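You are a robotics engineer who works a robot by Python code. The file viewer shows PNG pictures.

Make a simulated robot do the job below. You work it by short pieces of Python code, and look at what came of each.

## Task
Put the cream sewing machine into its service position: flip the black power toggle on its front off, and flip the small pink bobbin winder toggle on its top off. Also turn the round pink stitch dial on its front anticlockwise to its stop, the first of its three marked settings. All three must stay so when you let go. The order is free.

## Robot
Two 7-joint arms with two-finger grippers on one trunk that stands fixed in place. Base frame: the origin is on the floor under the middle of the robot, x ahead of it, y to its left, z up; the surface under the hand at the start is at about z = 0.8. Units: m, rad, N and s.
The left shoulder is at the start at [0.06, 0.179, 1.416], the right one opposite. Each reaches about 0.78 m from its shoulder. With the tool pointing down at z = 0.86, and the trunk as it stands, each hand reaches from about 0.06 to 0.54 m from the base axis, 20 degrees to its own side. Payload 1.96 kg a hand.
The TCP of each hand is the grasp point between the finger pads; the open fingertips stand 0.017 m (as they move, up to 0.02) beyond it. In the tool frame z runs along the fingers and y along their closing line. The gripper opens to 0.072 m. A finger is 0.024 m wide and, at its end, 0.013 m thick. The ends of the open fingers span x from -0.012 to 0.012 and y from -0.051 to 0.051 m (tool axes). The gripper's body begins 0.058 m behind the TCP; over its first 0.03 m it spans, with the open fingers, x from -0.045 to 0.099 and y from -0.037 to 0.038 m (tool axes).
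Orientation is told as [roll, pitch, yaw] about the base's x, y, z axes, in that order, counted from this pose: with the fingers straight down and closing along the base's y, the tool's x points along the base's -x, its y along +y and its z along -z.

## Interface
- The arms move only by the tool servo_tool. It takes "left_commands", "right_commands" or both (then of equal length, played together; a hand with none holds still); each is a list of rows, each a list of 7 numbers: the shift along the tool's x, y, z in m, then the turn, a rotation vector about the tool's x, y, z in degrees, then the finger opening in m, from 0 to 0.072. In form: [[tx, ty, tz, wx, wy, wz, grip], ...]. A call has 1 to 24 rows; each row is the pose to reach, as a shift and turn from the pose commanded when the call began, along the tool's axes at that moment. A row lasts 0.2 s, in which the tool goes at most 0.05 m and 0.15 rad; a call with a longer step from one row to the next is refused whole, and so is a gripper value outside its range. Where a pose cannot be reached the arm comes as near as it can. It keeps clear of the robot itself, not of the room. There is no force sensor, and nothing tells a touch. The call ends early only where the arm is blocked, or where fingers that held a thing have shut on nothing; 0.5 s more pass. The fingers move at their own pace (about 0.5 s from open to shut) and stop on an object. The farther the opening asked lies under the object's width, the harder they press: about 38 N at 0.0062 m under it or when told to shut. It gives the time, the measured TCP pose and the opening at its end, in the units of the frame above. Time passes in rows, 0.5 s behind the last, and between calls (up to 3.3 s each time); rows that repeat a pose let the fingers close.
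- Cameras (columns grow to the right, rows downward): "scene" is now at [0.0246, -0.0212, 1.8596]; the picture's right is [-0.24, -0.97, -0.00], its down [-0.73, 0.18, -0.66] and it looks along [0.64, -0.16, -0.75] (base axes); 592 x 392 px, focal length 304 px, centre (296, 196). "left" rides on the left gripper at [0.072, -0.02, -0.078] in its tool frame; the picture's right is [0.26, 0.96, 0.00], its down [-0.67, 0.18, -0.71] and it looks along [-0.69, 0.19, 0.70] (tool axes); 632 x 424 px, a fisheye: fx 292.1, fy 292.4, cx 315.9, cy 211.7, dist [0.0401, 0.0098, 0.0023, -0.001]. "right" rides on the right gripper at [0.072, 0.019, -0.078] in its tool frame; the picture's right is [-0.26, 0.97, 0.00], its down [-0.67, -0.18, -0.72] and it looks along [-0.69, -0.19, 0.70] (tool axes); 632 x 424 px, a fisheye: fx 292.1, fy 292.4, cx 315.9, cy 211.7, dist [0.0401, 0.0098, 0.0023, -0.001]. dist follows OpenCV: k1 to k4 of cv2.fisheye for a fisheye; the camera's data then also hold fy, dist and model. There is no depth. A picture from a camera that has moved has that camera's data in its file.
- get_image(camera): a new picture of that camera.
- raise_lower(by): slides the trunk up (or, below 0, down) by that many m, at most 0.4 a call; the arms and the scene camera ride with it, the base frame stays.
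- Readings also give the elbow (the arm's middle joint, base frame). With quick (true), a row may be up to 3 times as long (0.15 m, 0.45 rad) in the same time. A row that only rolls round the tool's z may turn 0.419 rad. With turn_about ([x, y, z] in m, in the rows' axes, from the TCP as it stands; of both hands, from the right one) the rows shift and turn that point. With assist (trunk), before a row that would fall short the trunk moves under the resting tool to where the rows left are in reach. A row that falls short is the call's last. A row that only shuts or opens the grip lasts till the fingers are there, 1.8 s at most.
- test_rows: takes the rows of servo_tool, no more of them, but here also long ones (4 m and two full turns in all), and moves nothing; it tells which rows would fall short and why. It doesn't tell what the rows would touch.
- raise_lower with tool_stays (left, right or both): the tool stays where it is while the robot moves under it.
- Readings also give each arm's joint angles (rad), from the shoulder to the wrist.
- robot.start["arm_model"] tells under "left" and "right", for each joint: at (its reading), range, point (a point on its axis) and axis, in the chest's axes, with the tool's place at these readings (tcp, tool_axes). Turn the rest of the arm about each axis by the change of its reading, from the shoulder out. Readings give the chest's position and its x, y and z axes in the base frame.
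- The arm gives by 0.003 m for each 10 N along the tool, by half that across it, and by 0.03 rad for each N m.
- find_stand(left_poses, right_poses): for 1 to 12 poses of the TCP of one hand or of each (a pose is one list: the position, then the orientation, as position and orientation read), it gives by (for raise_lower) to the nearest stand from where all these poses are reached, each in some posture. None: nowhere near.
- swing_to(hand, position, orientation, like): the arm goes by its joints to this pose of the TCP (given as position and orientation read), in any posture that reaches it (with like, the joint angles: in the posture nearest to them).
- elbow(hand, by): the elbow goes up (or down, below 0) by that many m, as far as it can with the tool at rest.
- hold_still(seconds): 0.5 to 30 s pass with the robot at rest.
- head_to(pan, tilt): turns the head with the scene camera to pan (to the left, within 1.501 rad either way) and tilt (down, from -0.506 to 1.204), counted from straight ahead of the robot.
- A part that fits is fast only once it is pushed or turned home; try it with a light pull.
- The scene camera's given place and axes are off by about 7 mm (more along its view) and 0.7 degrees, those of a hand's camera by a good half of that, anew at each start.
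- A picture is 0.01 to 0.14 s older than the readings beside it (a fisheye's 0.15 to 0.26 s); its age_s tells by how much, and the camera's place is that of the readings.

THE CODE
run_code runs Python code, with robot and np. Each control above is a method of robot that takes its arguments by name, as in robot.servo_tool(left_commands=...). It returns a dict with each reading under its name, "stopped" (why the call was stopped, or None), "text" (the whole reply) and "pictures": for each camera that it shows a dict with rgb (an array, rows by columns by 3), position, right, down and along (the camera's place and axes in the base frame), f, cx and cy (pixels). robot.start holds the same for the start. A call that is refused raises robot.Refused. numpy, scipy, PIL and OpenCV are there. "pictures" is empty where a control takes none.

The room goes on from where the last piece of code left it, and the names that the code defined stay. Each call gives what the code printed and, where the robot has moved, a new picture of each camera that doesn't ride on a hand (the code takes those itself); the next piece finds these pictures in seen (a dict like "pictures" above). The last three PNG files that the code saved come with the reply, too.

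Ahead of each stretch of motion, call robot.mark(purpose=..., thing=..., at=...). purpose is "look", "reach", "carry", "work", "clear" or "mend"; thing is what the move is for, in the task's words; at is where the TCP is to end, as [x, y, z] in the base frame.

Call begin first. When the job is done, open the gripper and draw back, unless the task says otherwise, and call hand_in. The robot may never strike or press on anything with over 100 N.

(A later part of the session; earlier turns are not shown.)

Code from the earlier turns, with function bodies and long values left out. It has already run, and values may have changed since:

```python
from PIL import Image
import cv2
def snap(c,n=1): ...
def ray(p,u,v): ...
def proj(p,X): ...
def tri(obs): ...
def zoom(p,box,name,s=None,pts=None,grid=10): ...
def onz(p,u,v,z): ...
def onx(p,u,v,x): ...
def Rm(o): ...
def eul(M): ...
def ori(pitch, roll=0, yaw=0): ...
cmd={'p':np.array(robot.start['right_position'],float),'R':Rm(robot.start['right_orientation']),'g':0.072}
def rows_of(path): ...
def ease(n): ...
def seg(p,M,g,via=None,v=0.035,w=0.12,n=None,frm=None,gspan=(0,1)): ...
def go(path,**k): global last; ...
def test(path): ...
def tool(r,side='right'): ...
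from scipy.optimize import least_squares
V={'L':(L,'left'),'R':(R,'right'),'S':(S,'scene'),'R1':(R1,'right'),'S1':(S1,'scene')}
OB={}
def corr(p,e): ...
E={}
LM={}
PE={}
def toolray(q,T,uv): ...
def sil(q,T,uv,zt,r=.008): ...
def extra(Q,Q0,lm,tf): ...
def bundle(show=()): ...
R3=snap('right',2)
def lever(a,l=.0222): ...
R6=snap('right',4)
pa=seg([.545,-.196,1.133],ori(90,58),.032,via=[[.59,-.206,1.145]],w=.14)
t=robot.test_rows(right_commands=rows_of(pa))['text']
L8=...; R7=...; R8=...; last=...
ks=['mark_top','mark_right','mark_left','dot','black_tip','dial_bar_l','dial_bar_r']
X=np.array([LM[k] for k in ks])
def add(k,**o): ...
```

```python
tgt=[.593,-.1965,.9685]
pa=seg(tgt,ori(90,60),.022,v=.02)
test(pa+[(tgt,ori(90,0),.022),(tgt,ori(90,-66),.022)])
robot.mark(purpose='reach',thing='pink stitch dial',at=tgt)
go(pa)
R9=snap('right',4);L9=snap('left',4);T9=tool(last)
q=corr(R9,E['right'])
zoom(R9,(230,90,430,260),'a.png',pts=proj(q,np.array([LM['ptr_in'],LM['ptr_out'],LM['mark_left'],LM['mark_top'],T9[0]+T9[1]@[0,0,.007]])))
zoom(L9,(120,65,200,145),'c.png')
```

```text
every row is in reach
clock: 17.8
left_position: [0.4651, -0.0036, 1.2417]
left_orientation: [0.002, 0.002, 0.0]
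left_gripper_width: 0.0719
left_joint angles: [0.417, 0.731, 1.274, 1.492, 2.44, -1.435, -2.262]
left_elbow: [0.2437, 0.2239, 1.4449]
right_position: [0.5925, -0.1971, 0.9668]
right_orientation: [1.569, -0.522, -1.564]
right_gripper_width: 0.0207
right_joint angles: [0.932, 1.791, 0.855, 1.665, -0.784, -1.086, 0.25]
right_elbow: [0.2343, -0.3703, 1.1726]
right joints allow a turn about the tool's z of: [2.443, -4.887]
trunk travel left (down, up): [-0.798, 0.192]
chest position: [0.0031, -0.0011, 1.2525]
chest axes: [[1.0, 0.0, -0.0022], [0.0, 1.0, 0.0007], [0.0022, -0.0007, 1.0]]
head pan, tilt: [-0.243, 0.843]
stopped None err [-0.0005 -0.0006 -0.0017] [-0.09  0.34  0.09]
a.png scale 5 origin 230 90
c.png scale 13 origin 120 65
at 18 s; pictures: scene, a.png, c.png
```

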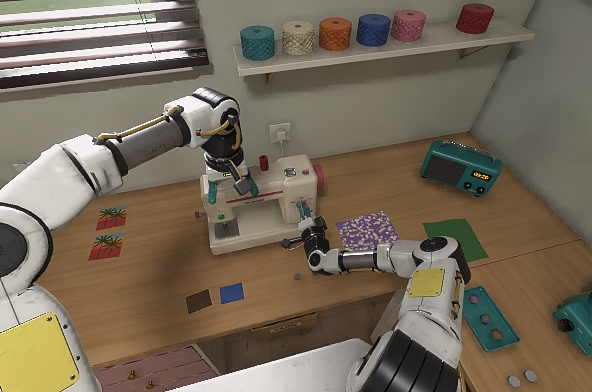

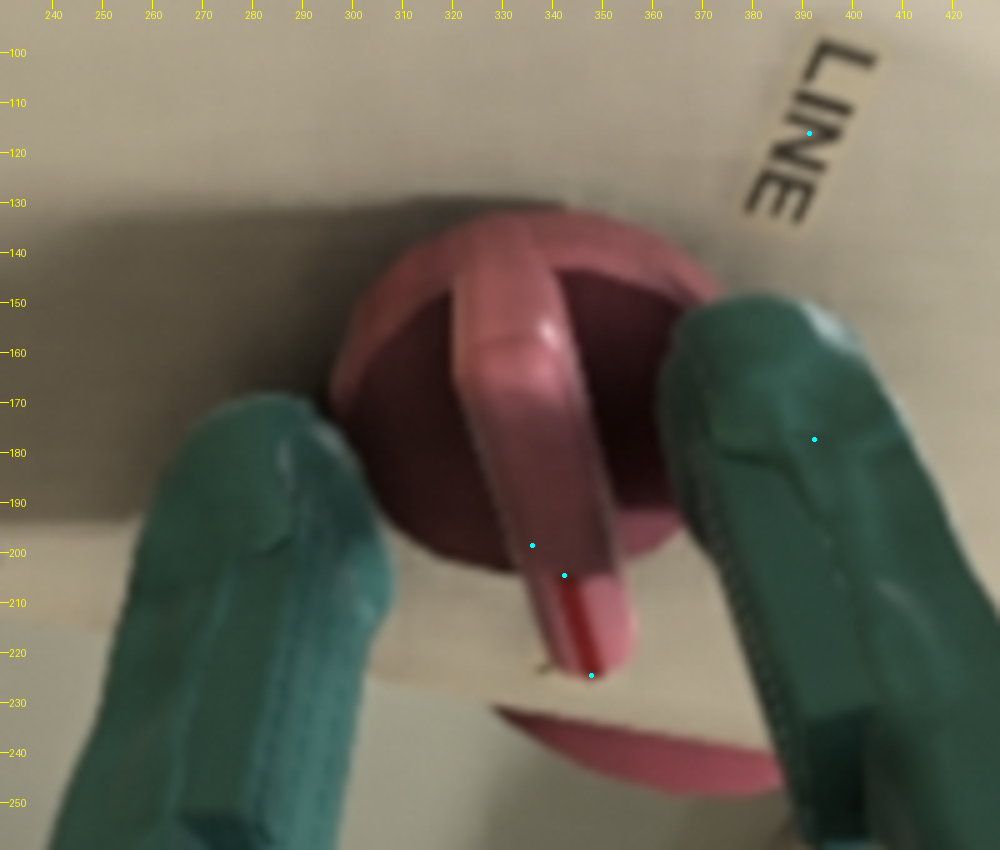

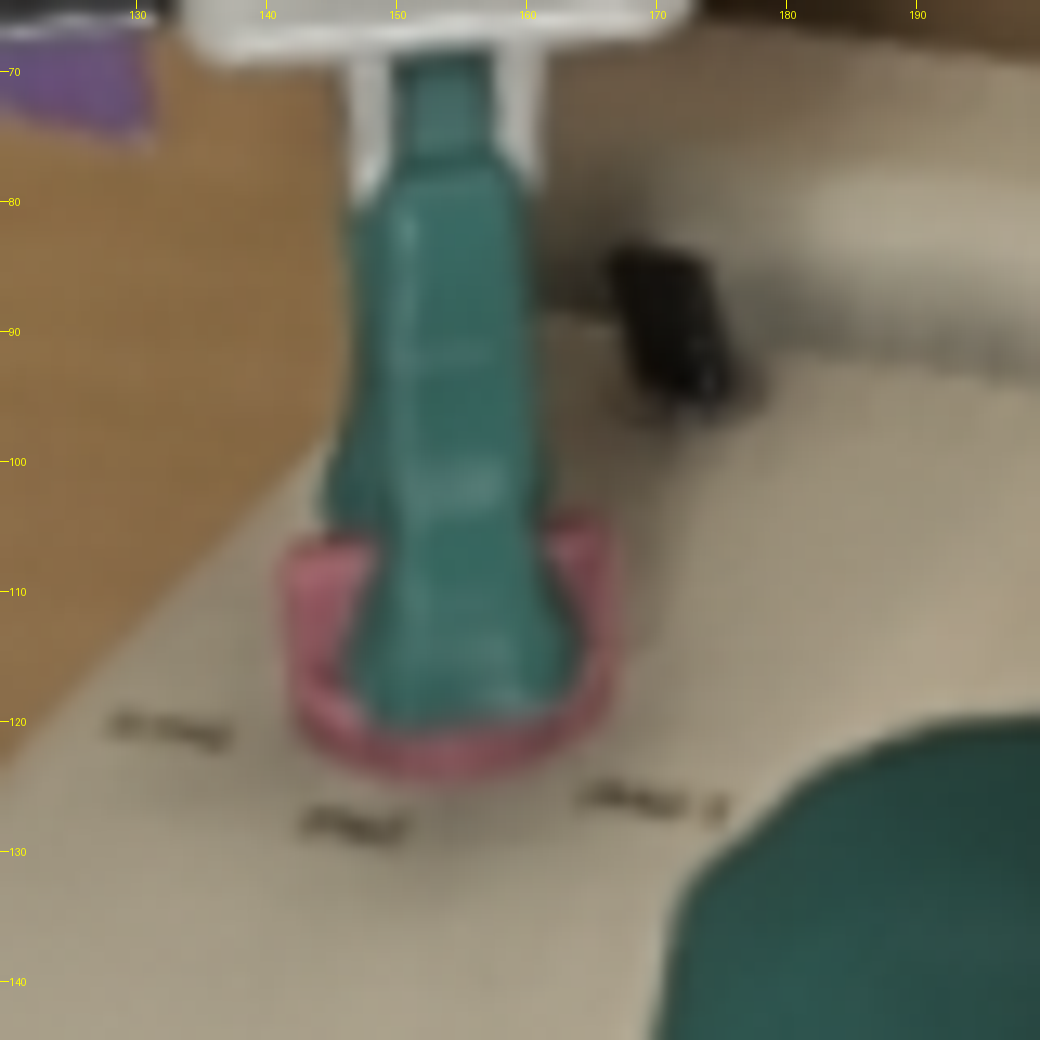

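```python
D=[.5935,-.1957,.9700]
robot.mark(purpose='reach',thing='pink stitch dial',at=D)
go([(D,ori(90,60),.014),(D,ori(90,60),.003)])
R10=snap('right',4);T10=tool(last)
zoom(R10,(230,90,430,260),'a.png')
```

```text
clock: 18.5
left_position: [0.4644, -0.004, 1.2405]
left_orientation: [0.002, 0.002, 0.0]
left_gripper_width: 0.0719
left_joint angles: [0.417, 0.731, 1.274, 1.494, 2.44, -1.433, -2.26]
left_elbow: [0.2437, 0.2239, 1.4449]
right_position: [0.594, -0.1957, 0.9703]
right_orientation: [1.578, -0.522, -1.568]
right_gripper_width: 0.0079
right_joint angles: [0.929, 1.789, 0.859, 1.665, -0.789, -1.089, 0.25]
right_elbow: [0.2355, -0.3713, 1.1731]
right joints allow a turn about the tool's z of: [2.443, -4.887]
trunk travel left (down, up): [-0.798, 0.192]
chest position: [0.0032, -0.0009, 1.2525]
chest axes: [[1.0, 0.0001, -0.0022], [-0.0001, 1.0, 0.0006], [0.0022, -0.0006, 1.0]]
head pan, tilt: [-0.243, 0.843]
stopped None err [0.0005 0.     0.0003] [-0.49  0.14  0.09]
a.png scale 5 origin 230 90
at 18 s; pictures: scene, a.png
```

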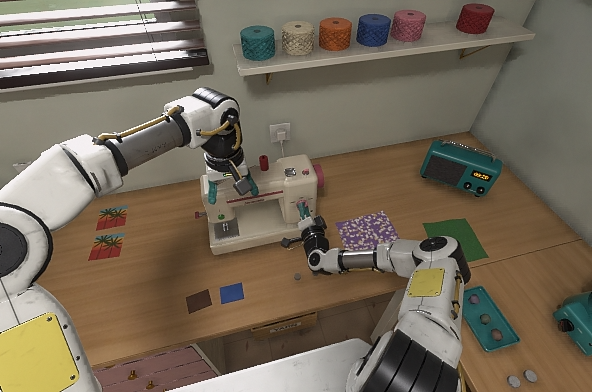

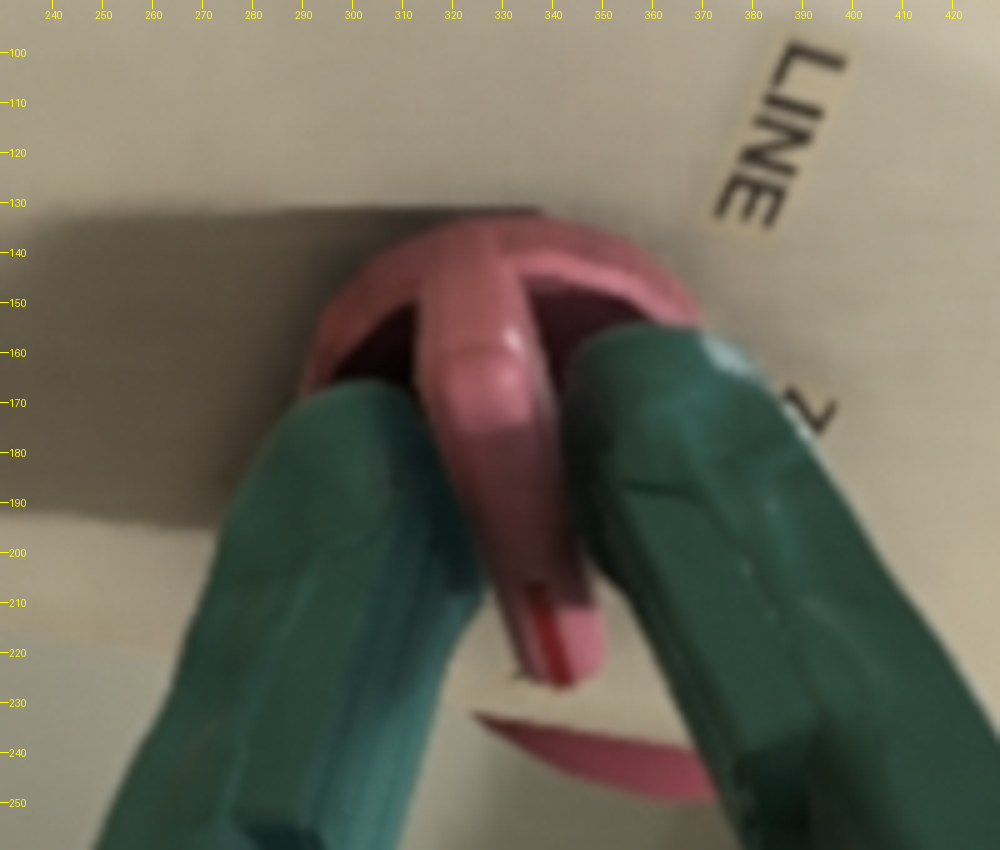

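```python
D=[.5935,-.1959,.9690]
robot.mark(purpose='work',thing='pink stitch dial',at=D)
go([(D,ori(90,a),.003) for a in (55,46,35,23,11,-1,-13,-25,-36,-45,-52,-57,-60)])
R11=snap('right',4);L11=snap('left',4);T11=tool(last)
zoom(R11,(210,70,450,280),'a.png');zoom(L11,(120,65,200,145),'c.png')
```

```text
clock: 21.3
left_position: [0.4642, -0.0038, 1.2406]
left_orientation: [0.001, 0.002, 0.0]
left_gripper_width: 0.0719
left_joint angles: [0.419, 0.731, 1.274, 1.499, 2.44, -1.429, -2.258]
left_elbow: [0.2434, 0.2259, 1.4484]
right_position: [0.5932, -0.1949, 0.9709]
right_orientation: [-1.576, -0.523, 1.578]
right_gripper_width: 0.0079
right_joint angles: [0.489, 1.457, 0.431, 1.662, -0.41, -1.367, -1.424]
right_elbow: [0.3061, -0.2929, 1.2517]
right joints allow a turn about the tool's z of: [4.538, -2.793]
trunk travel left (down, up): [-0.798, 0.192]
chest position: [0.0023, -0.001, 1.2544]
chest axes: [[1.0, -0.0001, -0.0024], [0.0001, 1.0, 0.0004], [0.0024, -0.0004, 1.0]]
head pan, tilt: [-0.243, 0.843]
stopped None err [-0.0003  0.001   0.0019] [ 0.09 -0.36 -0.03]
a.png scale 4 origin 210 70
c.png scale 13 origin 120 65
at 21 s; pictures: scene, a.png, c.png
```

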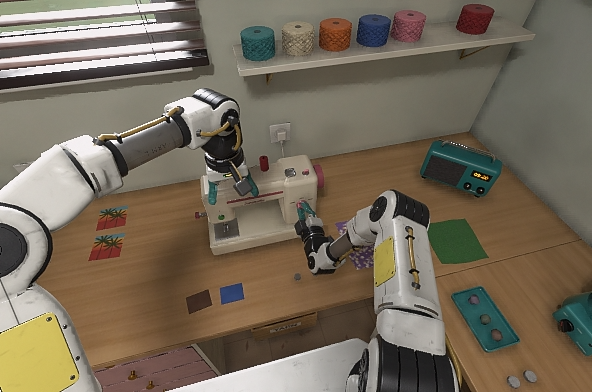

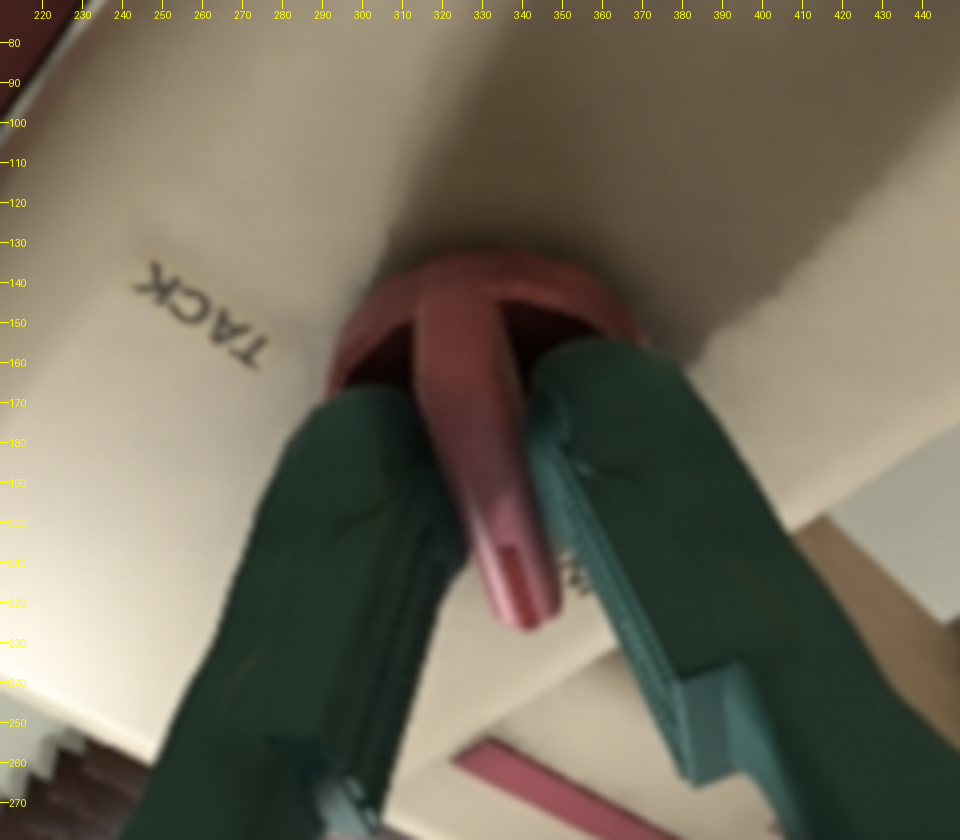

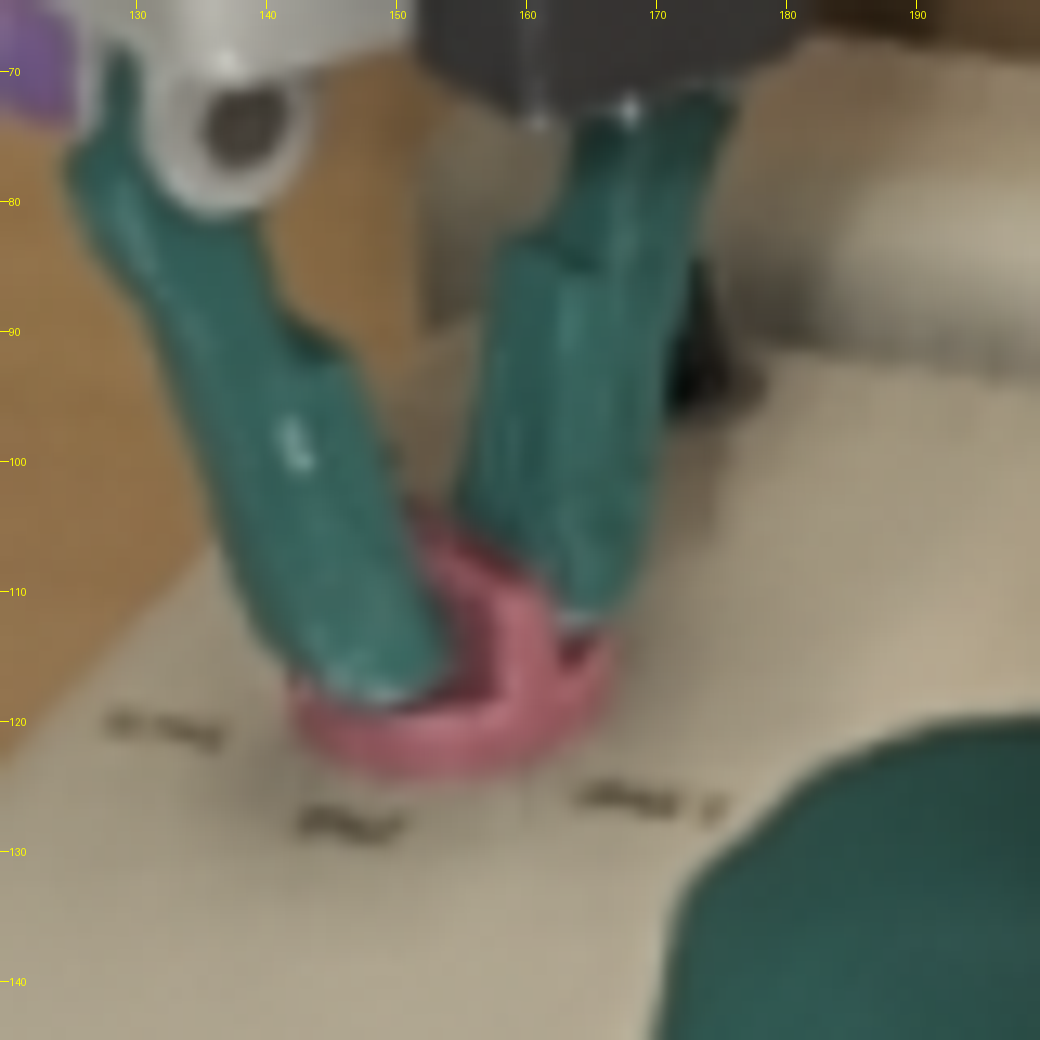

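```python
go([(D,ori(90,-64),.003)])
R12=snap('right',4);L12=snap('left',4);T12=tool(last)
def ptr(p,pe=0):
    q=corr(p,E['right']+pe)
    # rectified view on the plane of the bar's top, seen from the robot
    g=(np.arange(600)-300)*1e-4
    Y,Z=np.meshgrid(-.196-g,.9684-g)
    uv=proj(q,np.c_[np.full(Y.size,.6003),Y.ravel(),Z.ravel()]).reshape(600,600,2).astype(np.float32)
    return cv2.remap(p['rgb'],uv[...,0],uv[...,1],cv2.INTER_CUBIC)
def withline(im,a):
    im=im.copy();s,c=np.sin(np.radians(a)),np.cos(np.radians(a))
    cv2.line(im,(int(300-290*s),int(300+290*c)),(int(300+290*s),int(300-290*c)),(0,255,255),1);return im
Image.fromarray(np.hstack([withline(ptr(R10),60),withline(ptr(R11),-60),withline(ptr(R12),-60)])).save('b.png')
zoom(R12,(210,70,450,280),'a.png')
```

```text
clock: 21.9
left_position: [0.4642, -0.0035, 1.2406]
left_orientation: [0.001, 0.002, 0.0]
left_gripper_width: 0.0719
left_joint angles: [0.419, 0.731, 1.274, 1.499, 2.44, -1.429, -2.258]
left_elbow: [0.2434, 0.2259, 1.4484]
right_position: [0.5931, -0.195, 0.9708]
right_orientation: [-1.573, -0.465, 1.577]
right_gripper_width: 0.0084
right_joint angles: [0.473, 1.449, 0.415, 1.663, -0.396, -1.37, -1.468]
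right_elbow: [0.3093, -0.291, 1.2568]
right joints allow a turn about the tool's z of: [4.712, -2.793]
trunk travel left (down, up): [-0.798, 0.192]
chest position: [0.0021, -0.0008, 1.2544]
chest axes: [[1.0, 0.0, -0.0023], [0.0, 1.0, 0.0003], [0.0023, -0.0003, 1.0]]
head pan, tilt: [-0.243, 0.843]
stopped None err [-0.0004  0.0009  0.0018] [-0.03 -0.32  0.64]
a.png scale 4 origin 210 70
at 22 s; pictures: scene, b.png, a.png
```

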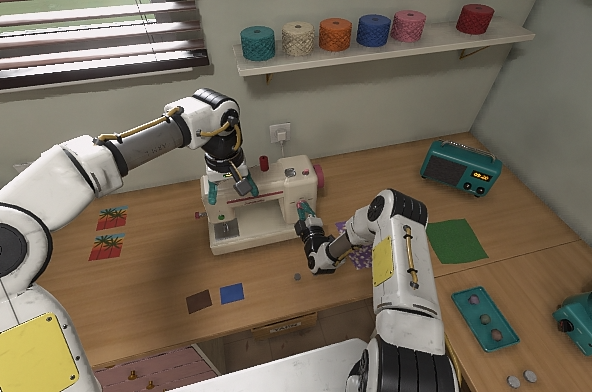

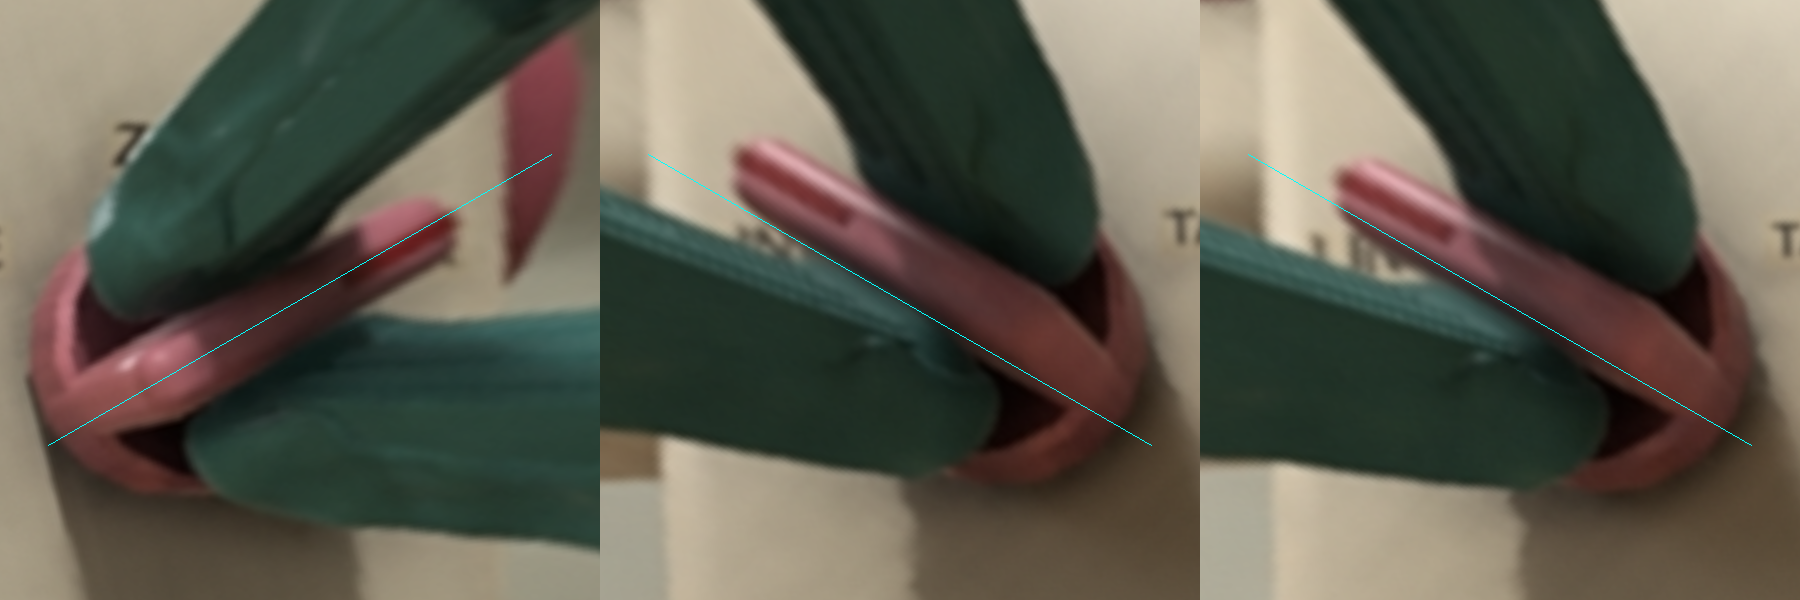

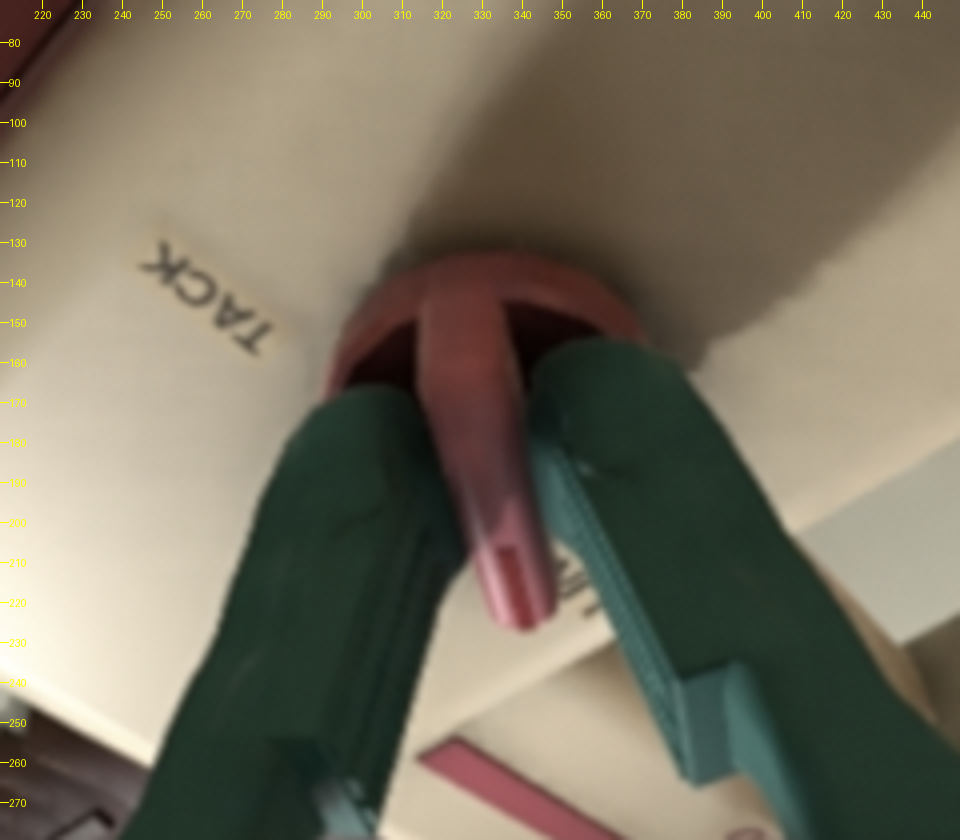

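```python
tgt=[.568,-.1965,.966]
robot.mark(purpose='clear',thing='pink stitch dial',at=tgt)
M=ori(90,-64)
go([(D,M,.02),([.588,-.1959,.9688],M,.02),([.577,-.196,.9683],M,.02),(tgt,ori(88,-58),.02)])
R13=snap('right',4);L13=snap('left',4)
Image.fromarray(withline(ptr(R13),-60)).save('b.png')
Image.fromarray(R13['rgb']).resize((1264,848),Image.BICUBIC).save('a.png');zoom(L13,(120,65,200,145),'c.png')
```

```text
clock: 23.8
left_position: [0.4644, -0.0039, 1.2407]
left_orientation: [0.001, 0.002, 0.0]
left_gripper_width: 0.0719
left_joint angles: [0.417, 0.73, 1.276, 1.494, 2.442, -1.435, -2.26]
left_elbow: [0.2462, 0.2256, 1.445]
right_position: [0.5666, -0.1959, 0.9667]
right_orientation: [-1.529, -0.562, 1.544]
right_gripper_width: 0.0197
right_joint angles: [0.534, 1.428, 0.436, 1.78, -0.41, -1.398, -1.424]
right_elbow: [0.3008, -0.3065, 1.2587]
right joints allow a turn about the tool's z of: [4.538, -2.793]
trunk travel left (down, up): [-0.798, 0.192]
chest position: [0.0035, -0.0002, 1.2527]
chest axes: [[1.0, 0.0, -0.0024], [0.0, 1.0, 0.0005], [0.0024, -0.0005, 1.0]]
head pan, tilt: [-0.243, 0.843]
stopped None err [-0.0014  0.0006  0.0007] [0.12 0.23 0.23]
c.png scale 13 origin 120 65
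at 24 s; pictures: scene, b.png, a.png, c.png
```

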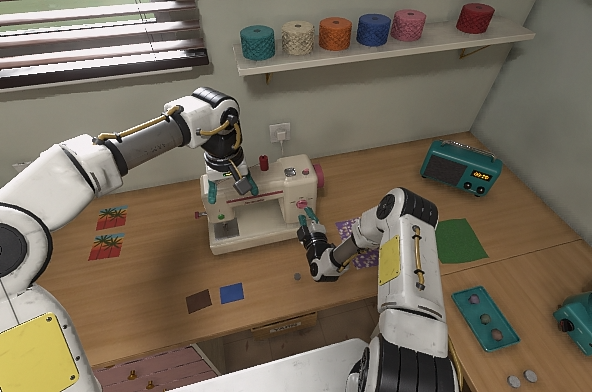

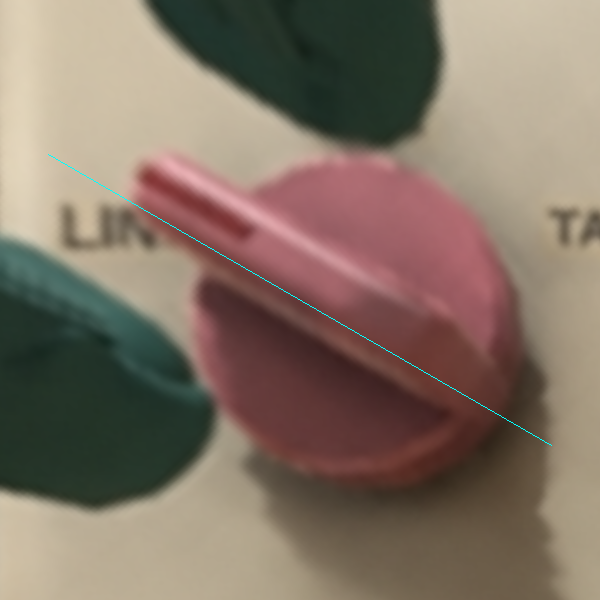

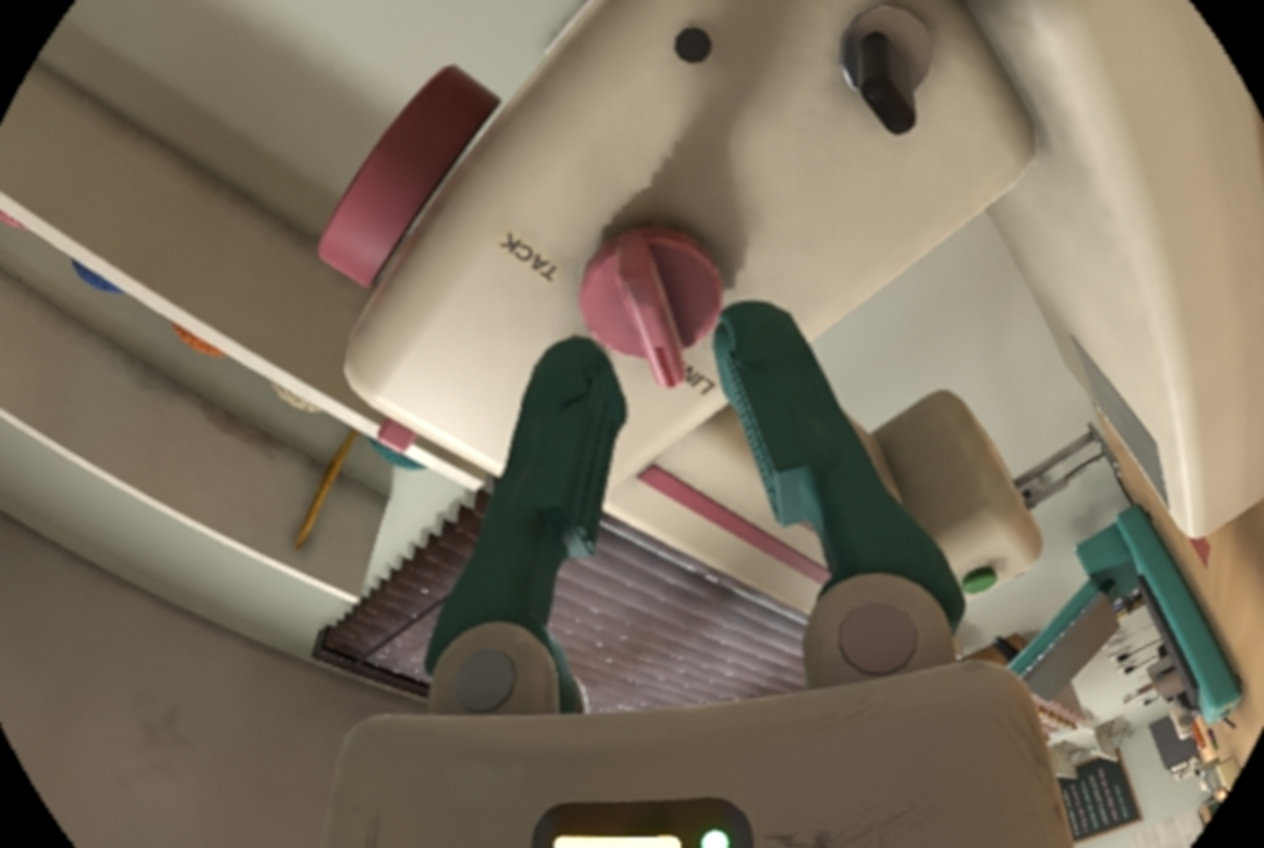

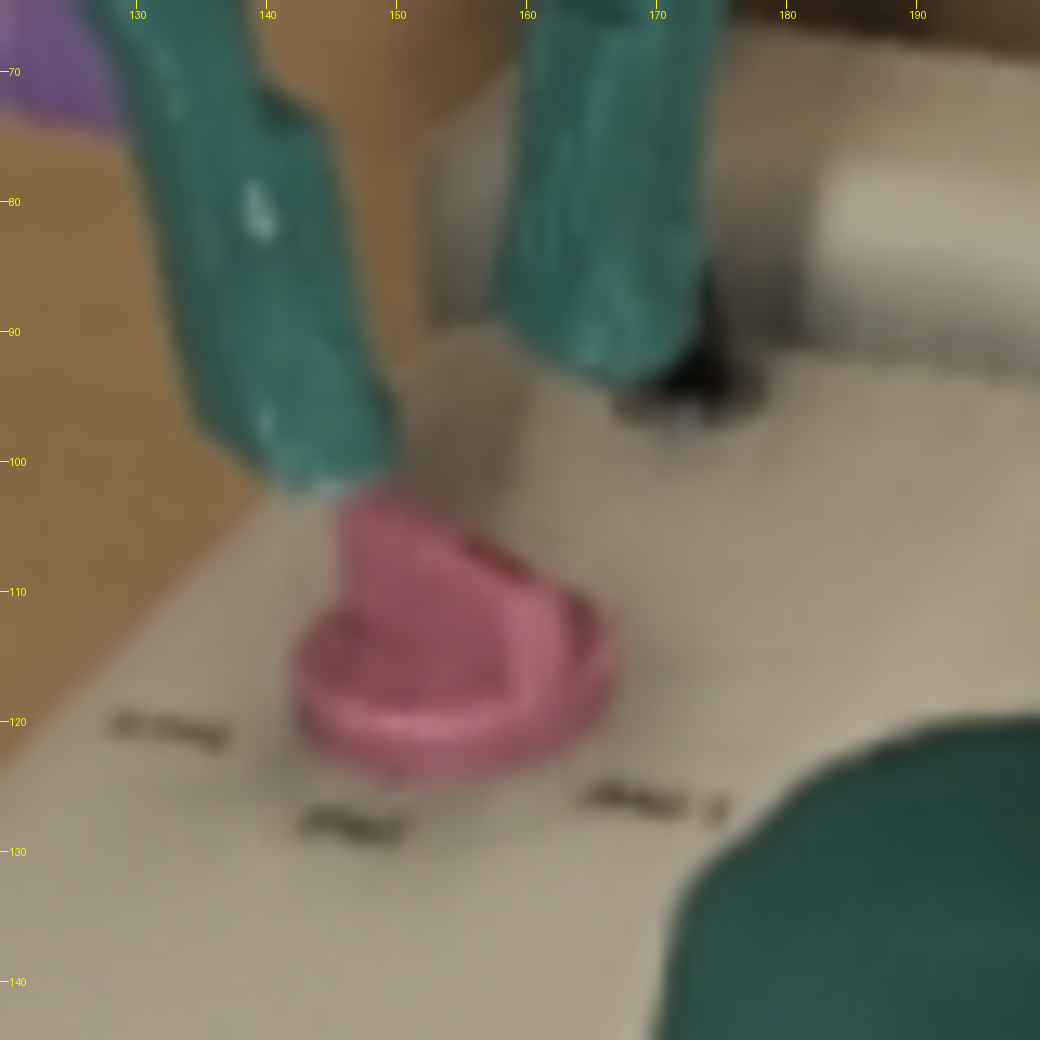

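```python
q=corr(R13,E['right']);q8=corr(R8,E['right'])
print(tri([(q,445,51),(q8,192.6,112.5)]),tri([(q,443.5,25.5),(q8,188.6,92.3)]),tri([(q,346,22.3),(q8,232.7,144.8)]))
tgt=[.595,-.2015,.927]
pa=seg(tgt,ori(60,0),0.,via=[[.568,-.2,.938]],w=.14,gspan=(.2,.8))
t=robot.test_rows(right_commands=rows_of(pa+[([.595,-.2015,.897],ori(60,0),0)]))['text'];print(len(pa),t)
if 'every row' in t:
    robot.mark(purpose='reach',thing='black power toggle',at=tgt)
    go(pa)
    R14=snap('right',4);L14=snap('left',4);T14=tool(last)
    q=corr(R14,E['right'])
    zoom(R14,(220,40,440,260),'a.png',pts=proj(q,np.array([LM['black_tip'],LM['black_base'],LM['dot']])));zoom(L14,(120,55,200,135),'c.png')
```

```text
(array([ 0.5972, -0.2006,  0.901 ]), [0.0012, 0.0012]) (array([ 0.6179, -0.2004,  0.8911]), [0.0013, 0.0013]) (array([ 0.6181, -0.2297,  0.921 ]), [0.0017, 0.0017])
10 every row is in reach
clock: 26.2
left_position: [0.4643, -0.0041, 1.2406]
left_orientation: [0.002, 0.002, 0.0]
left_gripper_width: 0.0719
left_joint angles: [0.417, 0.73, 1.276, 1.494, 2.442, -1.435, -2.26]
left_elbow: [0.2462, 0.2256, 1.445]
right_position: [0.596, -0.1993, 0.9317]
right_orientation: [0.008, -1.048, -0.009]
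right_gripper_width: 0.0002
right_joint angles: [0.754, 1.466, 0.75, 1.716, -0.075, -0.763, -0.89]
right_elbow: [0.2754, -0.3474, 1.2548]
right joints allow a turn about the tool's z of: [2.443, -4.363]
trunk travel left (down, up): [-0.798, 0.192]
chest position: [0.0035, -0.0004, 1.2526]
chest axes: [[1.0, 0.0, -0.0024], [0.0, 1.0, 0.0007], [0.0024, -0.0007, 1.0]]
head pan, tilt: [-0.243, 0.843]
stopped None err [0.001  0.0022 0.0047] [-0.01 -0.05  0.26]
a.png scale 5 origin 220 40
c.png scale 13 origin 120 55
at 26 s; pictures: scene, a.png, c.png
```

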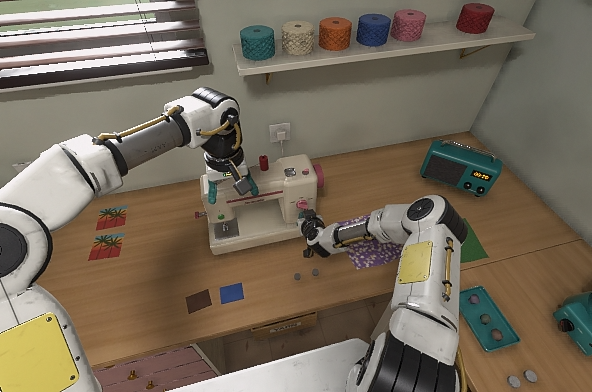

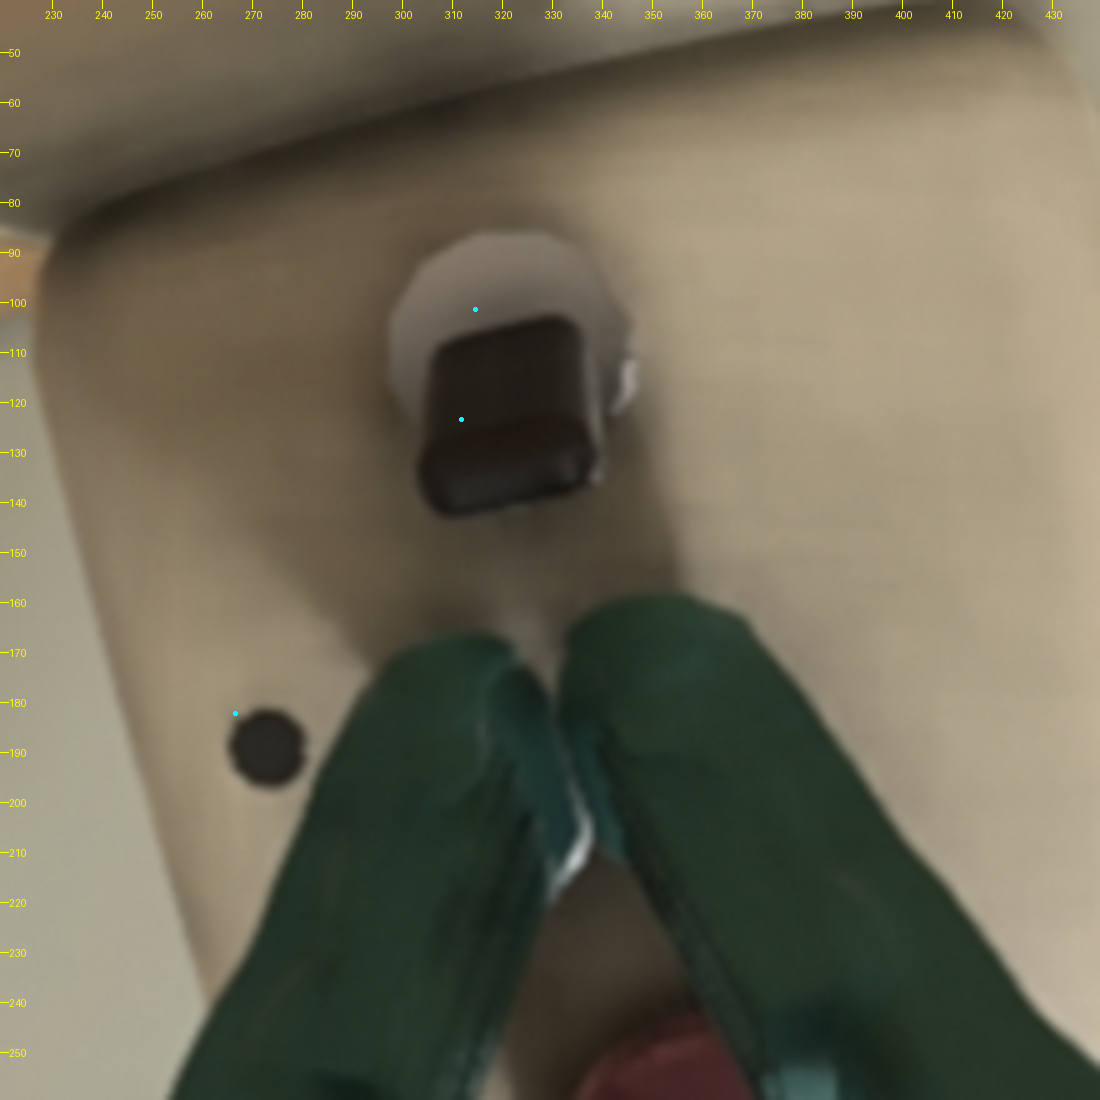

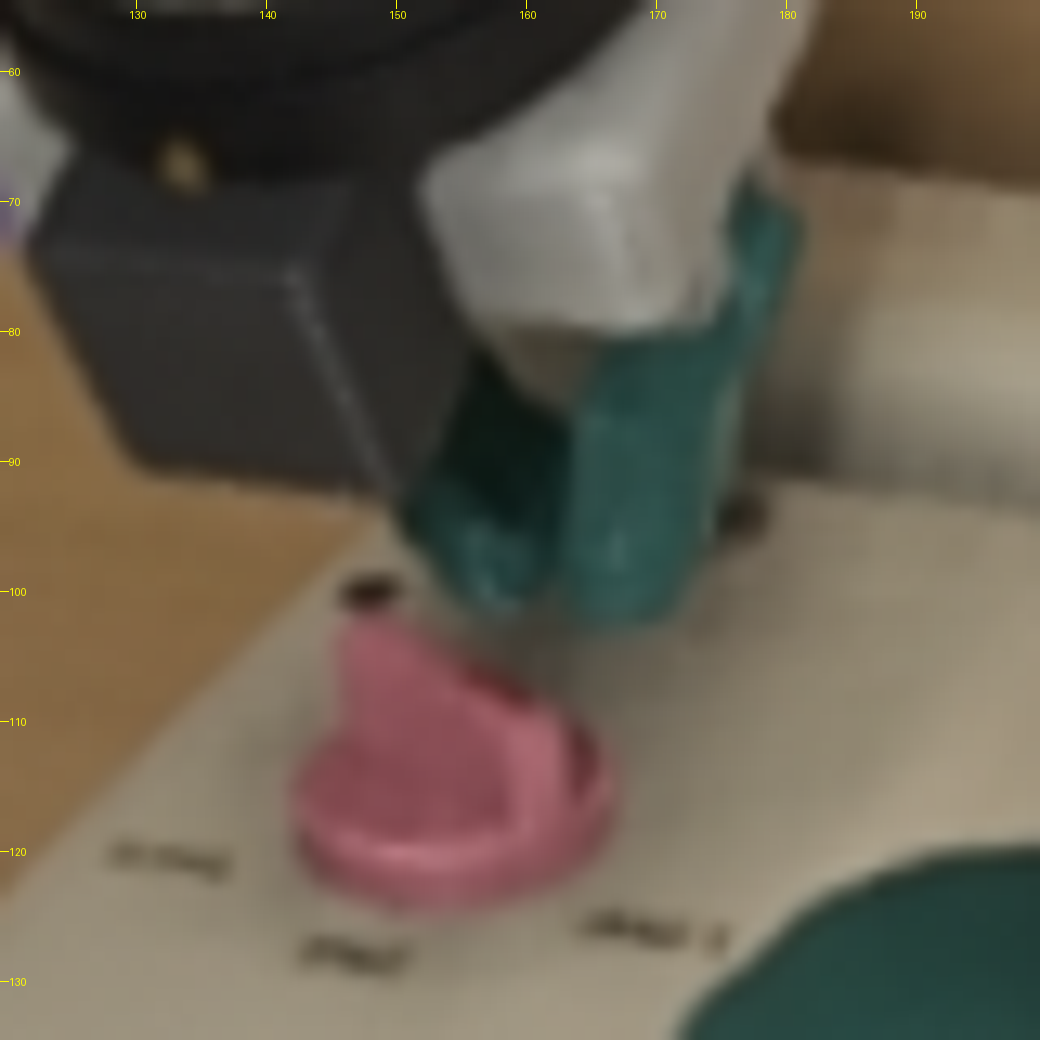

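```python
q=corr(R14,E['right'])
for x in(.617,.619,.621):
    b=onx(q,321.5,109,x);d=onx(q,273,189,x+.0015);t=onx(q,321,132.5,x-.020)
    print(x,'base',b,'tip',t,'dot-base',(d-b).round(4),'collar',np.linalg.norm(onx(q,297.3,111,x)-onx(q,346.3,107,x)).round(4),'rel',(b-T14[0]).round(4))
print(LM['dot']-LM['black_base'])
q3=corr(R3,E['right']+PE['R3']);print('pink collar',np.linalg.norm(onz(q3,278.5,100,1.0706)-onz(q3,339.5,96,1.0706)))
ql=corr(L14,E['left']);print(proj(ql,LM['dot']),'seen 147.7,100; tip',proj(ql,T14[0]+T14[1]@[-.009,0,.0152]),'seen 162.3,102.5')
```

```text
0.617 base [ 0.617  -0.1988  0.8929] tip [ 0.597  -0.1988  0.9026] dot-base [ 0.0015 -0.0296  0.029 ] collar 0.0206 rel [ 0.021   0.0005 -0.0388]
0.619 base [ 0.619  -0.199   0.8927] tip [ 0.599  -0.1991  0.9026] dot-base [ 0.0015 -0.0301  0.0295] collar 0.0209 rel [ 0.023   0.0003 -0.039 ]
0.621 base [ 0.621  -0.1992  0.8925] tip [ 0.601  -0.1993  0.9026] dot-base [ 0.0015 -0.0306  0.03  ] collar 0.0214 rel [ 0.025   0.0001 -0.0392]
[ 0.00153522 -0.03028737  0.02967286]
pink collar 0.021781643647805802
[[148.28468252 100.27162603]] seen 147.7,100; tip [[163.07393693 102.5043877 ]] seen 162.3,102.5
at 26 s; pictures: none, as the robot has not moved
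```

```python
M=ori(60,0);tgt=[.595,-.2013,.9012]
robot.mark(purpose='work',thing='black power toggle',at=tgt)
go(seg(tgt,M,0.,n=6))
R15=snap('right',4);L15=snap('left',4);T15=tool(last)
zoom(R15,(220,60,440,280),'a.png');zoom(L15,(120,55,200,135),'c.png')
```

```text
clock: 28.4
left_position: [0.4646, -0.0047, 1.2416]
left_orientation: [0.002, 0.002, 0.0]
left_gripper_width: 0.0719
left_joint angles: [0.417, 0.731, 1.274, 1.497, 2.44, -1.431, -2.26]
left_elbow: [0.2449, 0.2266, 1.449]
right_position: [0.5929, -0.2002, 0.9025]
right_orientation: [0.003, -1.05, -0.003]
right_gripper_width: 0.0002
right_joint angles: [0.749, 1.569, 0.738, 1.635, -0.147, -0.763, -0.887]
right_elbow: [0.2757, -0.3422, 1.2316]
right joints allow a turn about the tool's z of: [2.269, -4.363]
trunk travel left (down, up): [-0.798, 0.192]
chest position: [0.0023, -0.0001, 1.2547]
chest axes: [[1.0, -0.0001, -0.0018], [0.0001, 1.0, 0.0007], [0.0018, -0.0007, 1.0]]
head pan, tilt: [-0.243, 0.843]
stopped None err [-0.0021  0.0011  0.0013] [-0.02 -0.16  0.09]
a.png scale 5 origin 220 60
c.png scale 13 origin 120 55
at 28 s; pictures: scene, a.png, c.png
```

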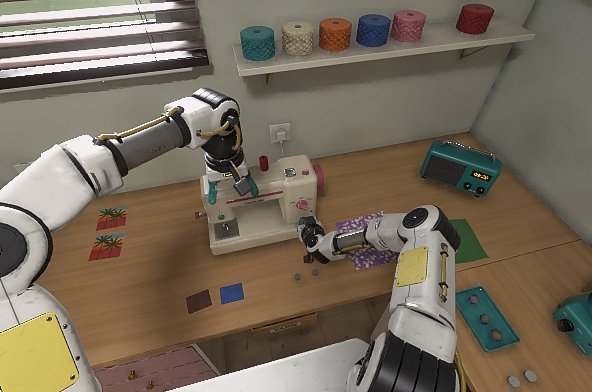

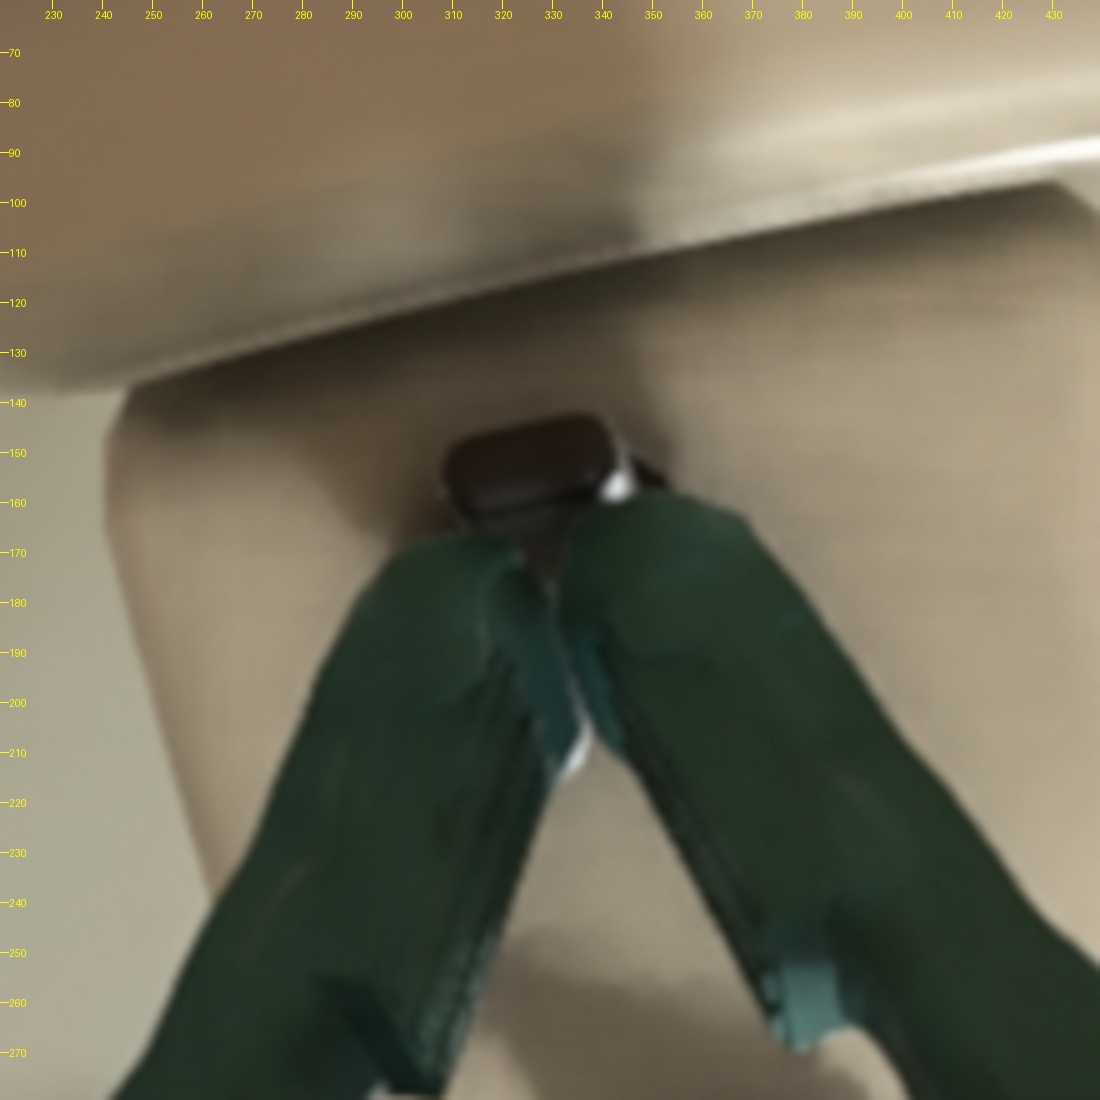

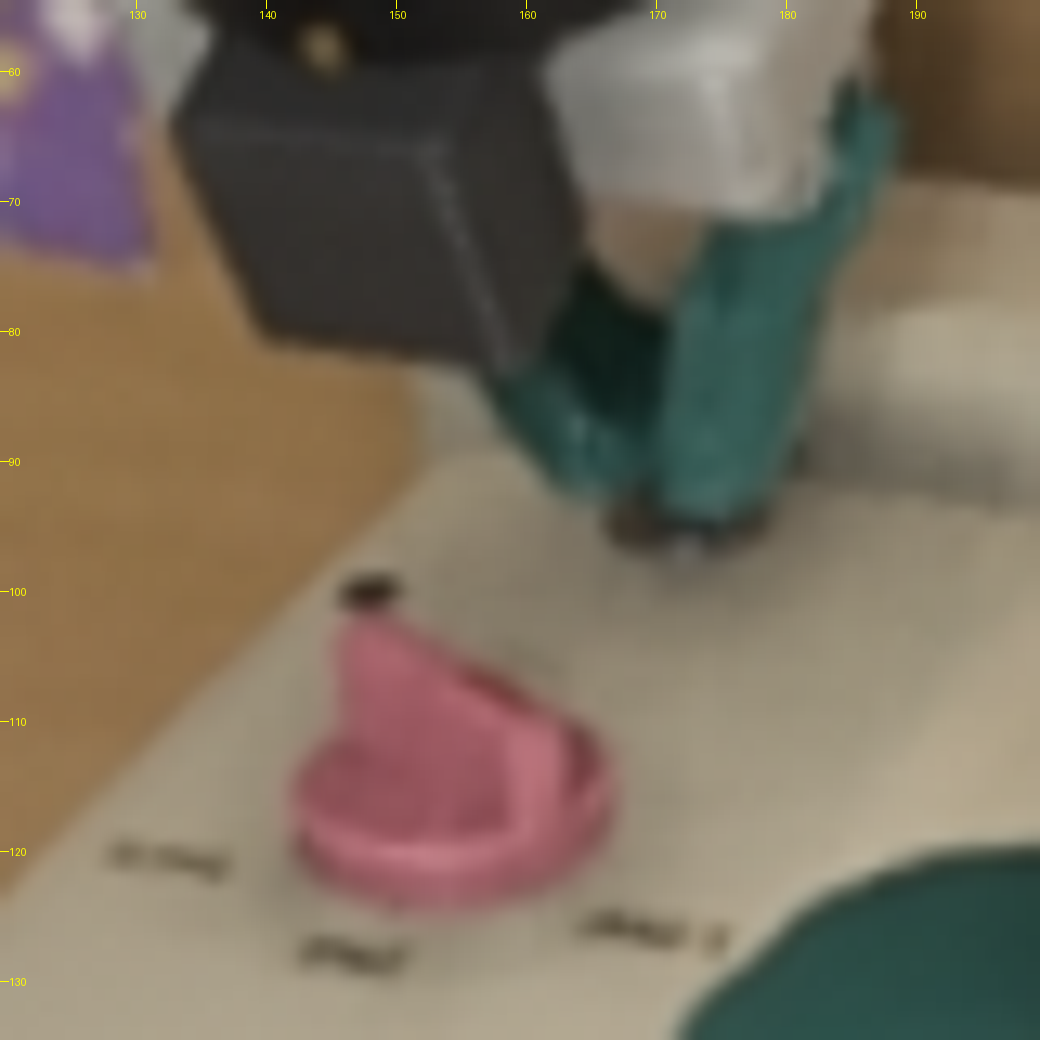

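```python
q=corr(R15,E['right']);tip=onx(q,326,153,.599);print('tip',tip)
if tip[2]<.886:
    tgt=[.515,-.205,.965]
    robot.mark(purpose='clear',thing='black power toggle',at=tgt)
    go(seg(tgt,M,.072,v=.025,gspan=(.2,.9)))
    R16=snap('right',4);L16=snap('left',4);S16=snap('scene',4)
    Image.fromarray(R16['rgb']).resize((1264,848),Image.BICUBIC).save('a.png')
    Bb=np.array([.6195,-.2011,.889])
    pts=np.array([Bb]+[Bb+.0222*np.array([-np.cos(np.radians(a)),0,np.sin(np.radians(a))]) for a in(26,0,-26)])
    zoom(R16,(250,60,400,230),'b.png',pts=proj(corr(R16,E['right']),pts))
    zoom(L16,(80,60,220,210),'c.png')
```

```text
tip [ 0.599  -0.2005  0.8819]
clock: 30.0
left_position: [0.4649, -0.0046, 1.2415]
left_orientation: [0.002, 0.002, 0.0]
left_gripper_width: 0.0719
left_joint angles: [0.417, 0.73, 1.276, 1.489, 2.442, -1.438, -2.262]
left_elbow: [0.2464, 0.2224, 1.4486]
right_position: [0.5135, -0.2051, 0.9666]
right_orientation: [0.007, -1.045, -0.004]
right_gripper_width: 0.0716
right_joint angles: [0.951, 1.314, 0.761, 2.121, -0.115, -0.92, -0.901]
right_elbow: [0.2342, -0.381, 1.2951]
right joints allow a turn about the tool's z of: [2.793, -4.363]
trunk travel left (down, up): [-0.798, 0.192]
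chest position: [0.0028, -0.0009, 1.2519]
chest axes: [[1.0, 0.0, -0.0019], [0.0, 1.0, 0.0007], [0.0019, -0.0007, 1.0]]
head pan, tilt: [-0.243, 0.843]
stopped None err [-0.0015 -0.0001  0.0016] [-0.2   0.13  0.12]
b.png scale 6 origin 250 60
c.png scale 7 origin 80 60
at 30 s; pictures: scene, a.png, b.png, c.png
```

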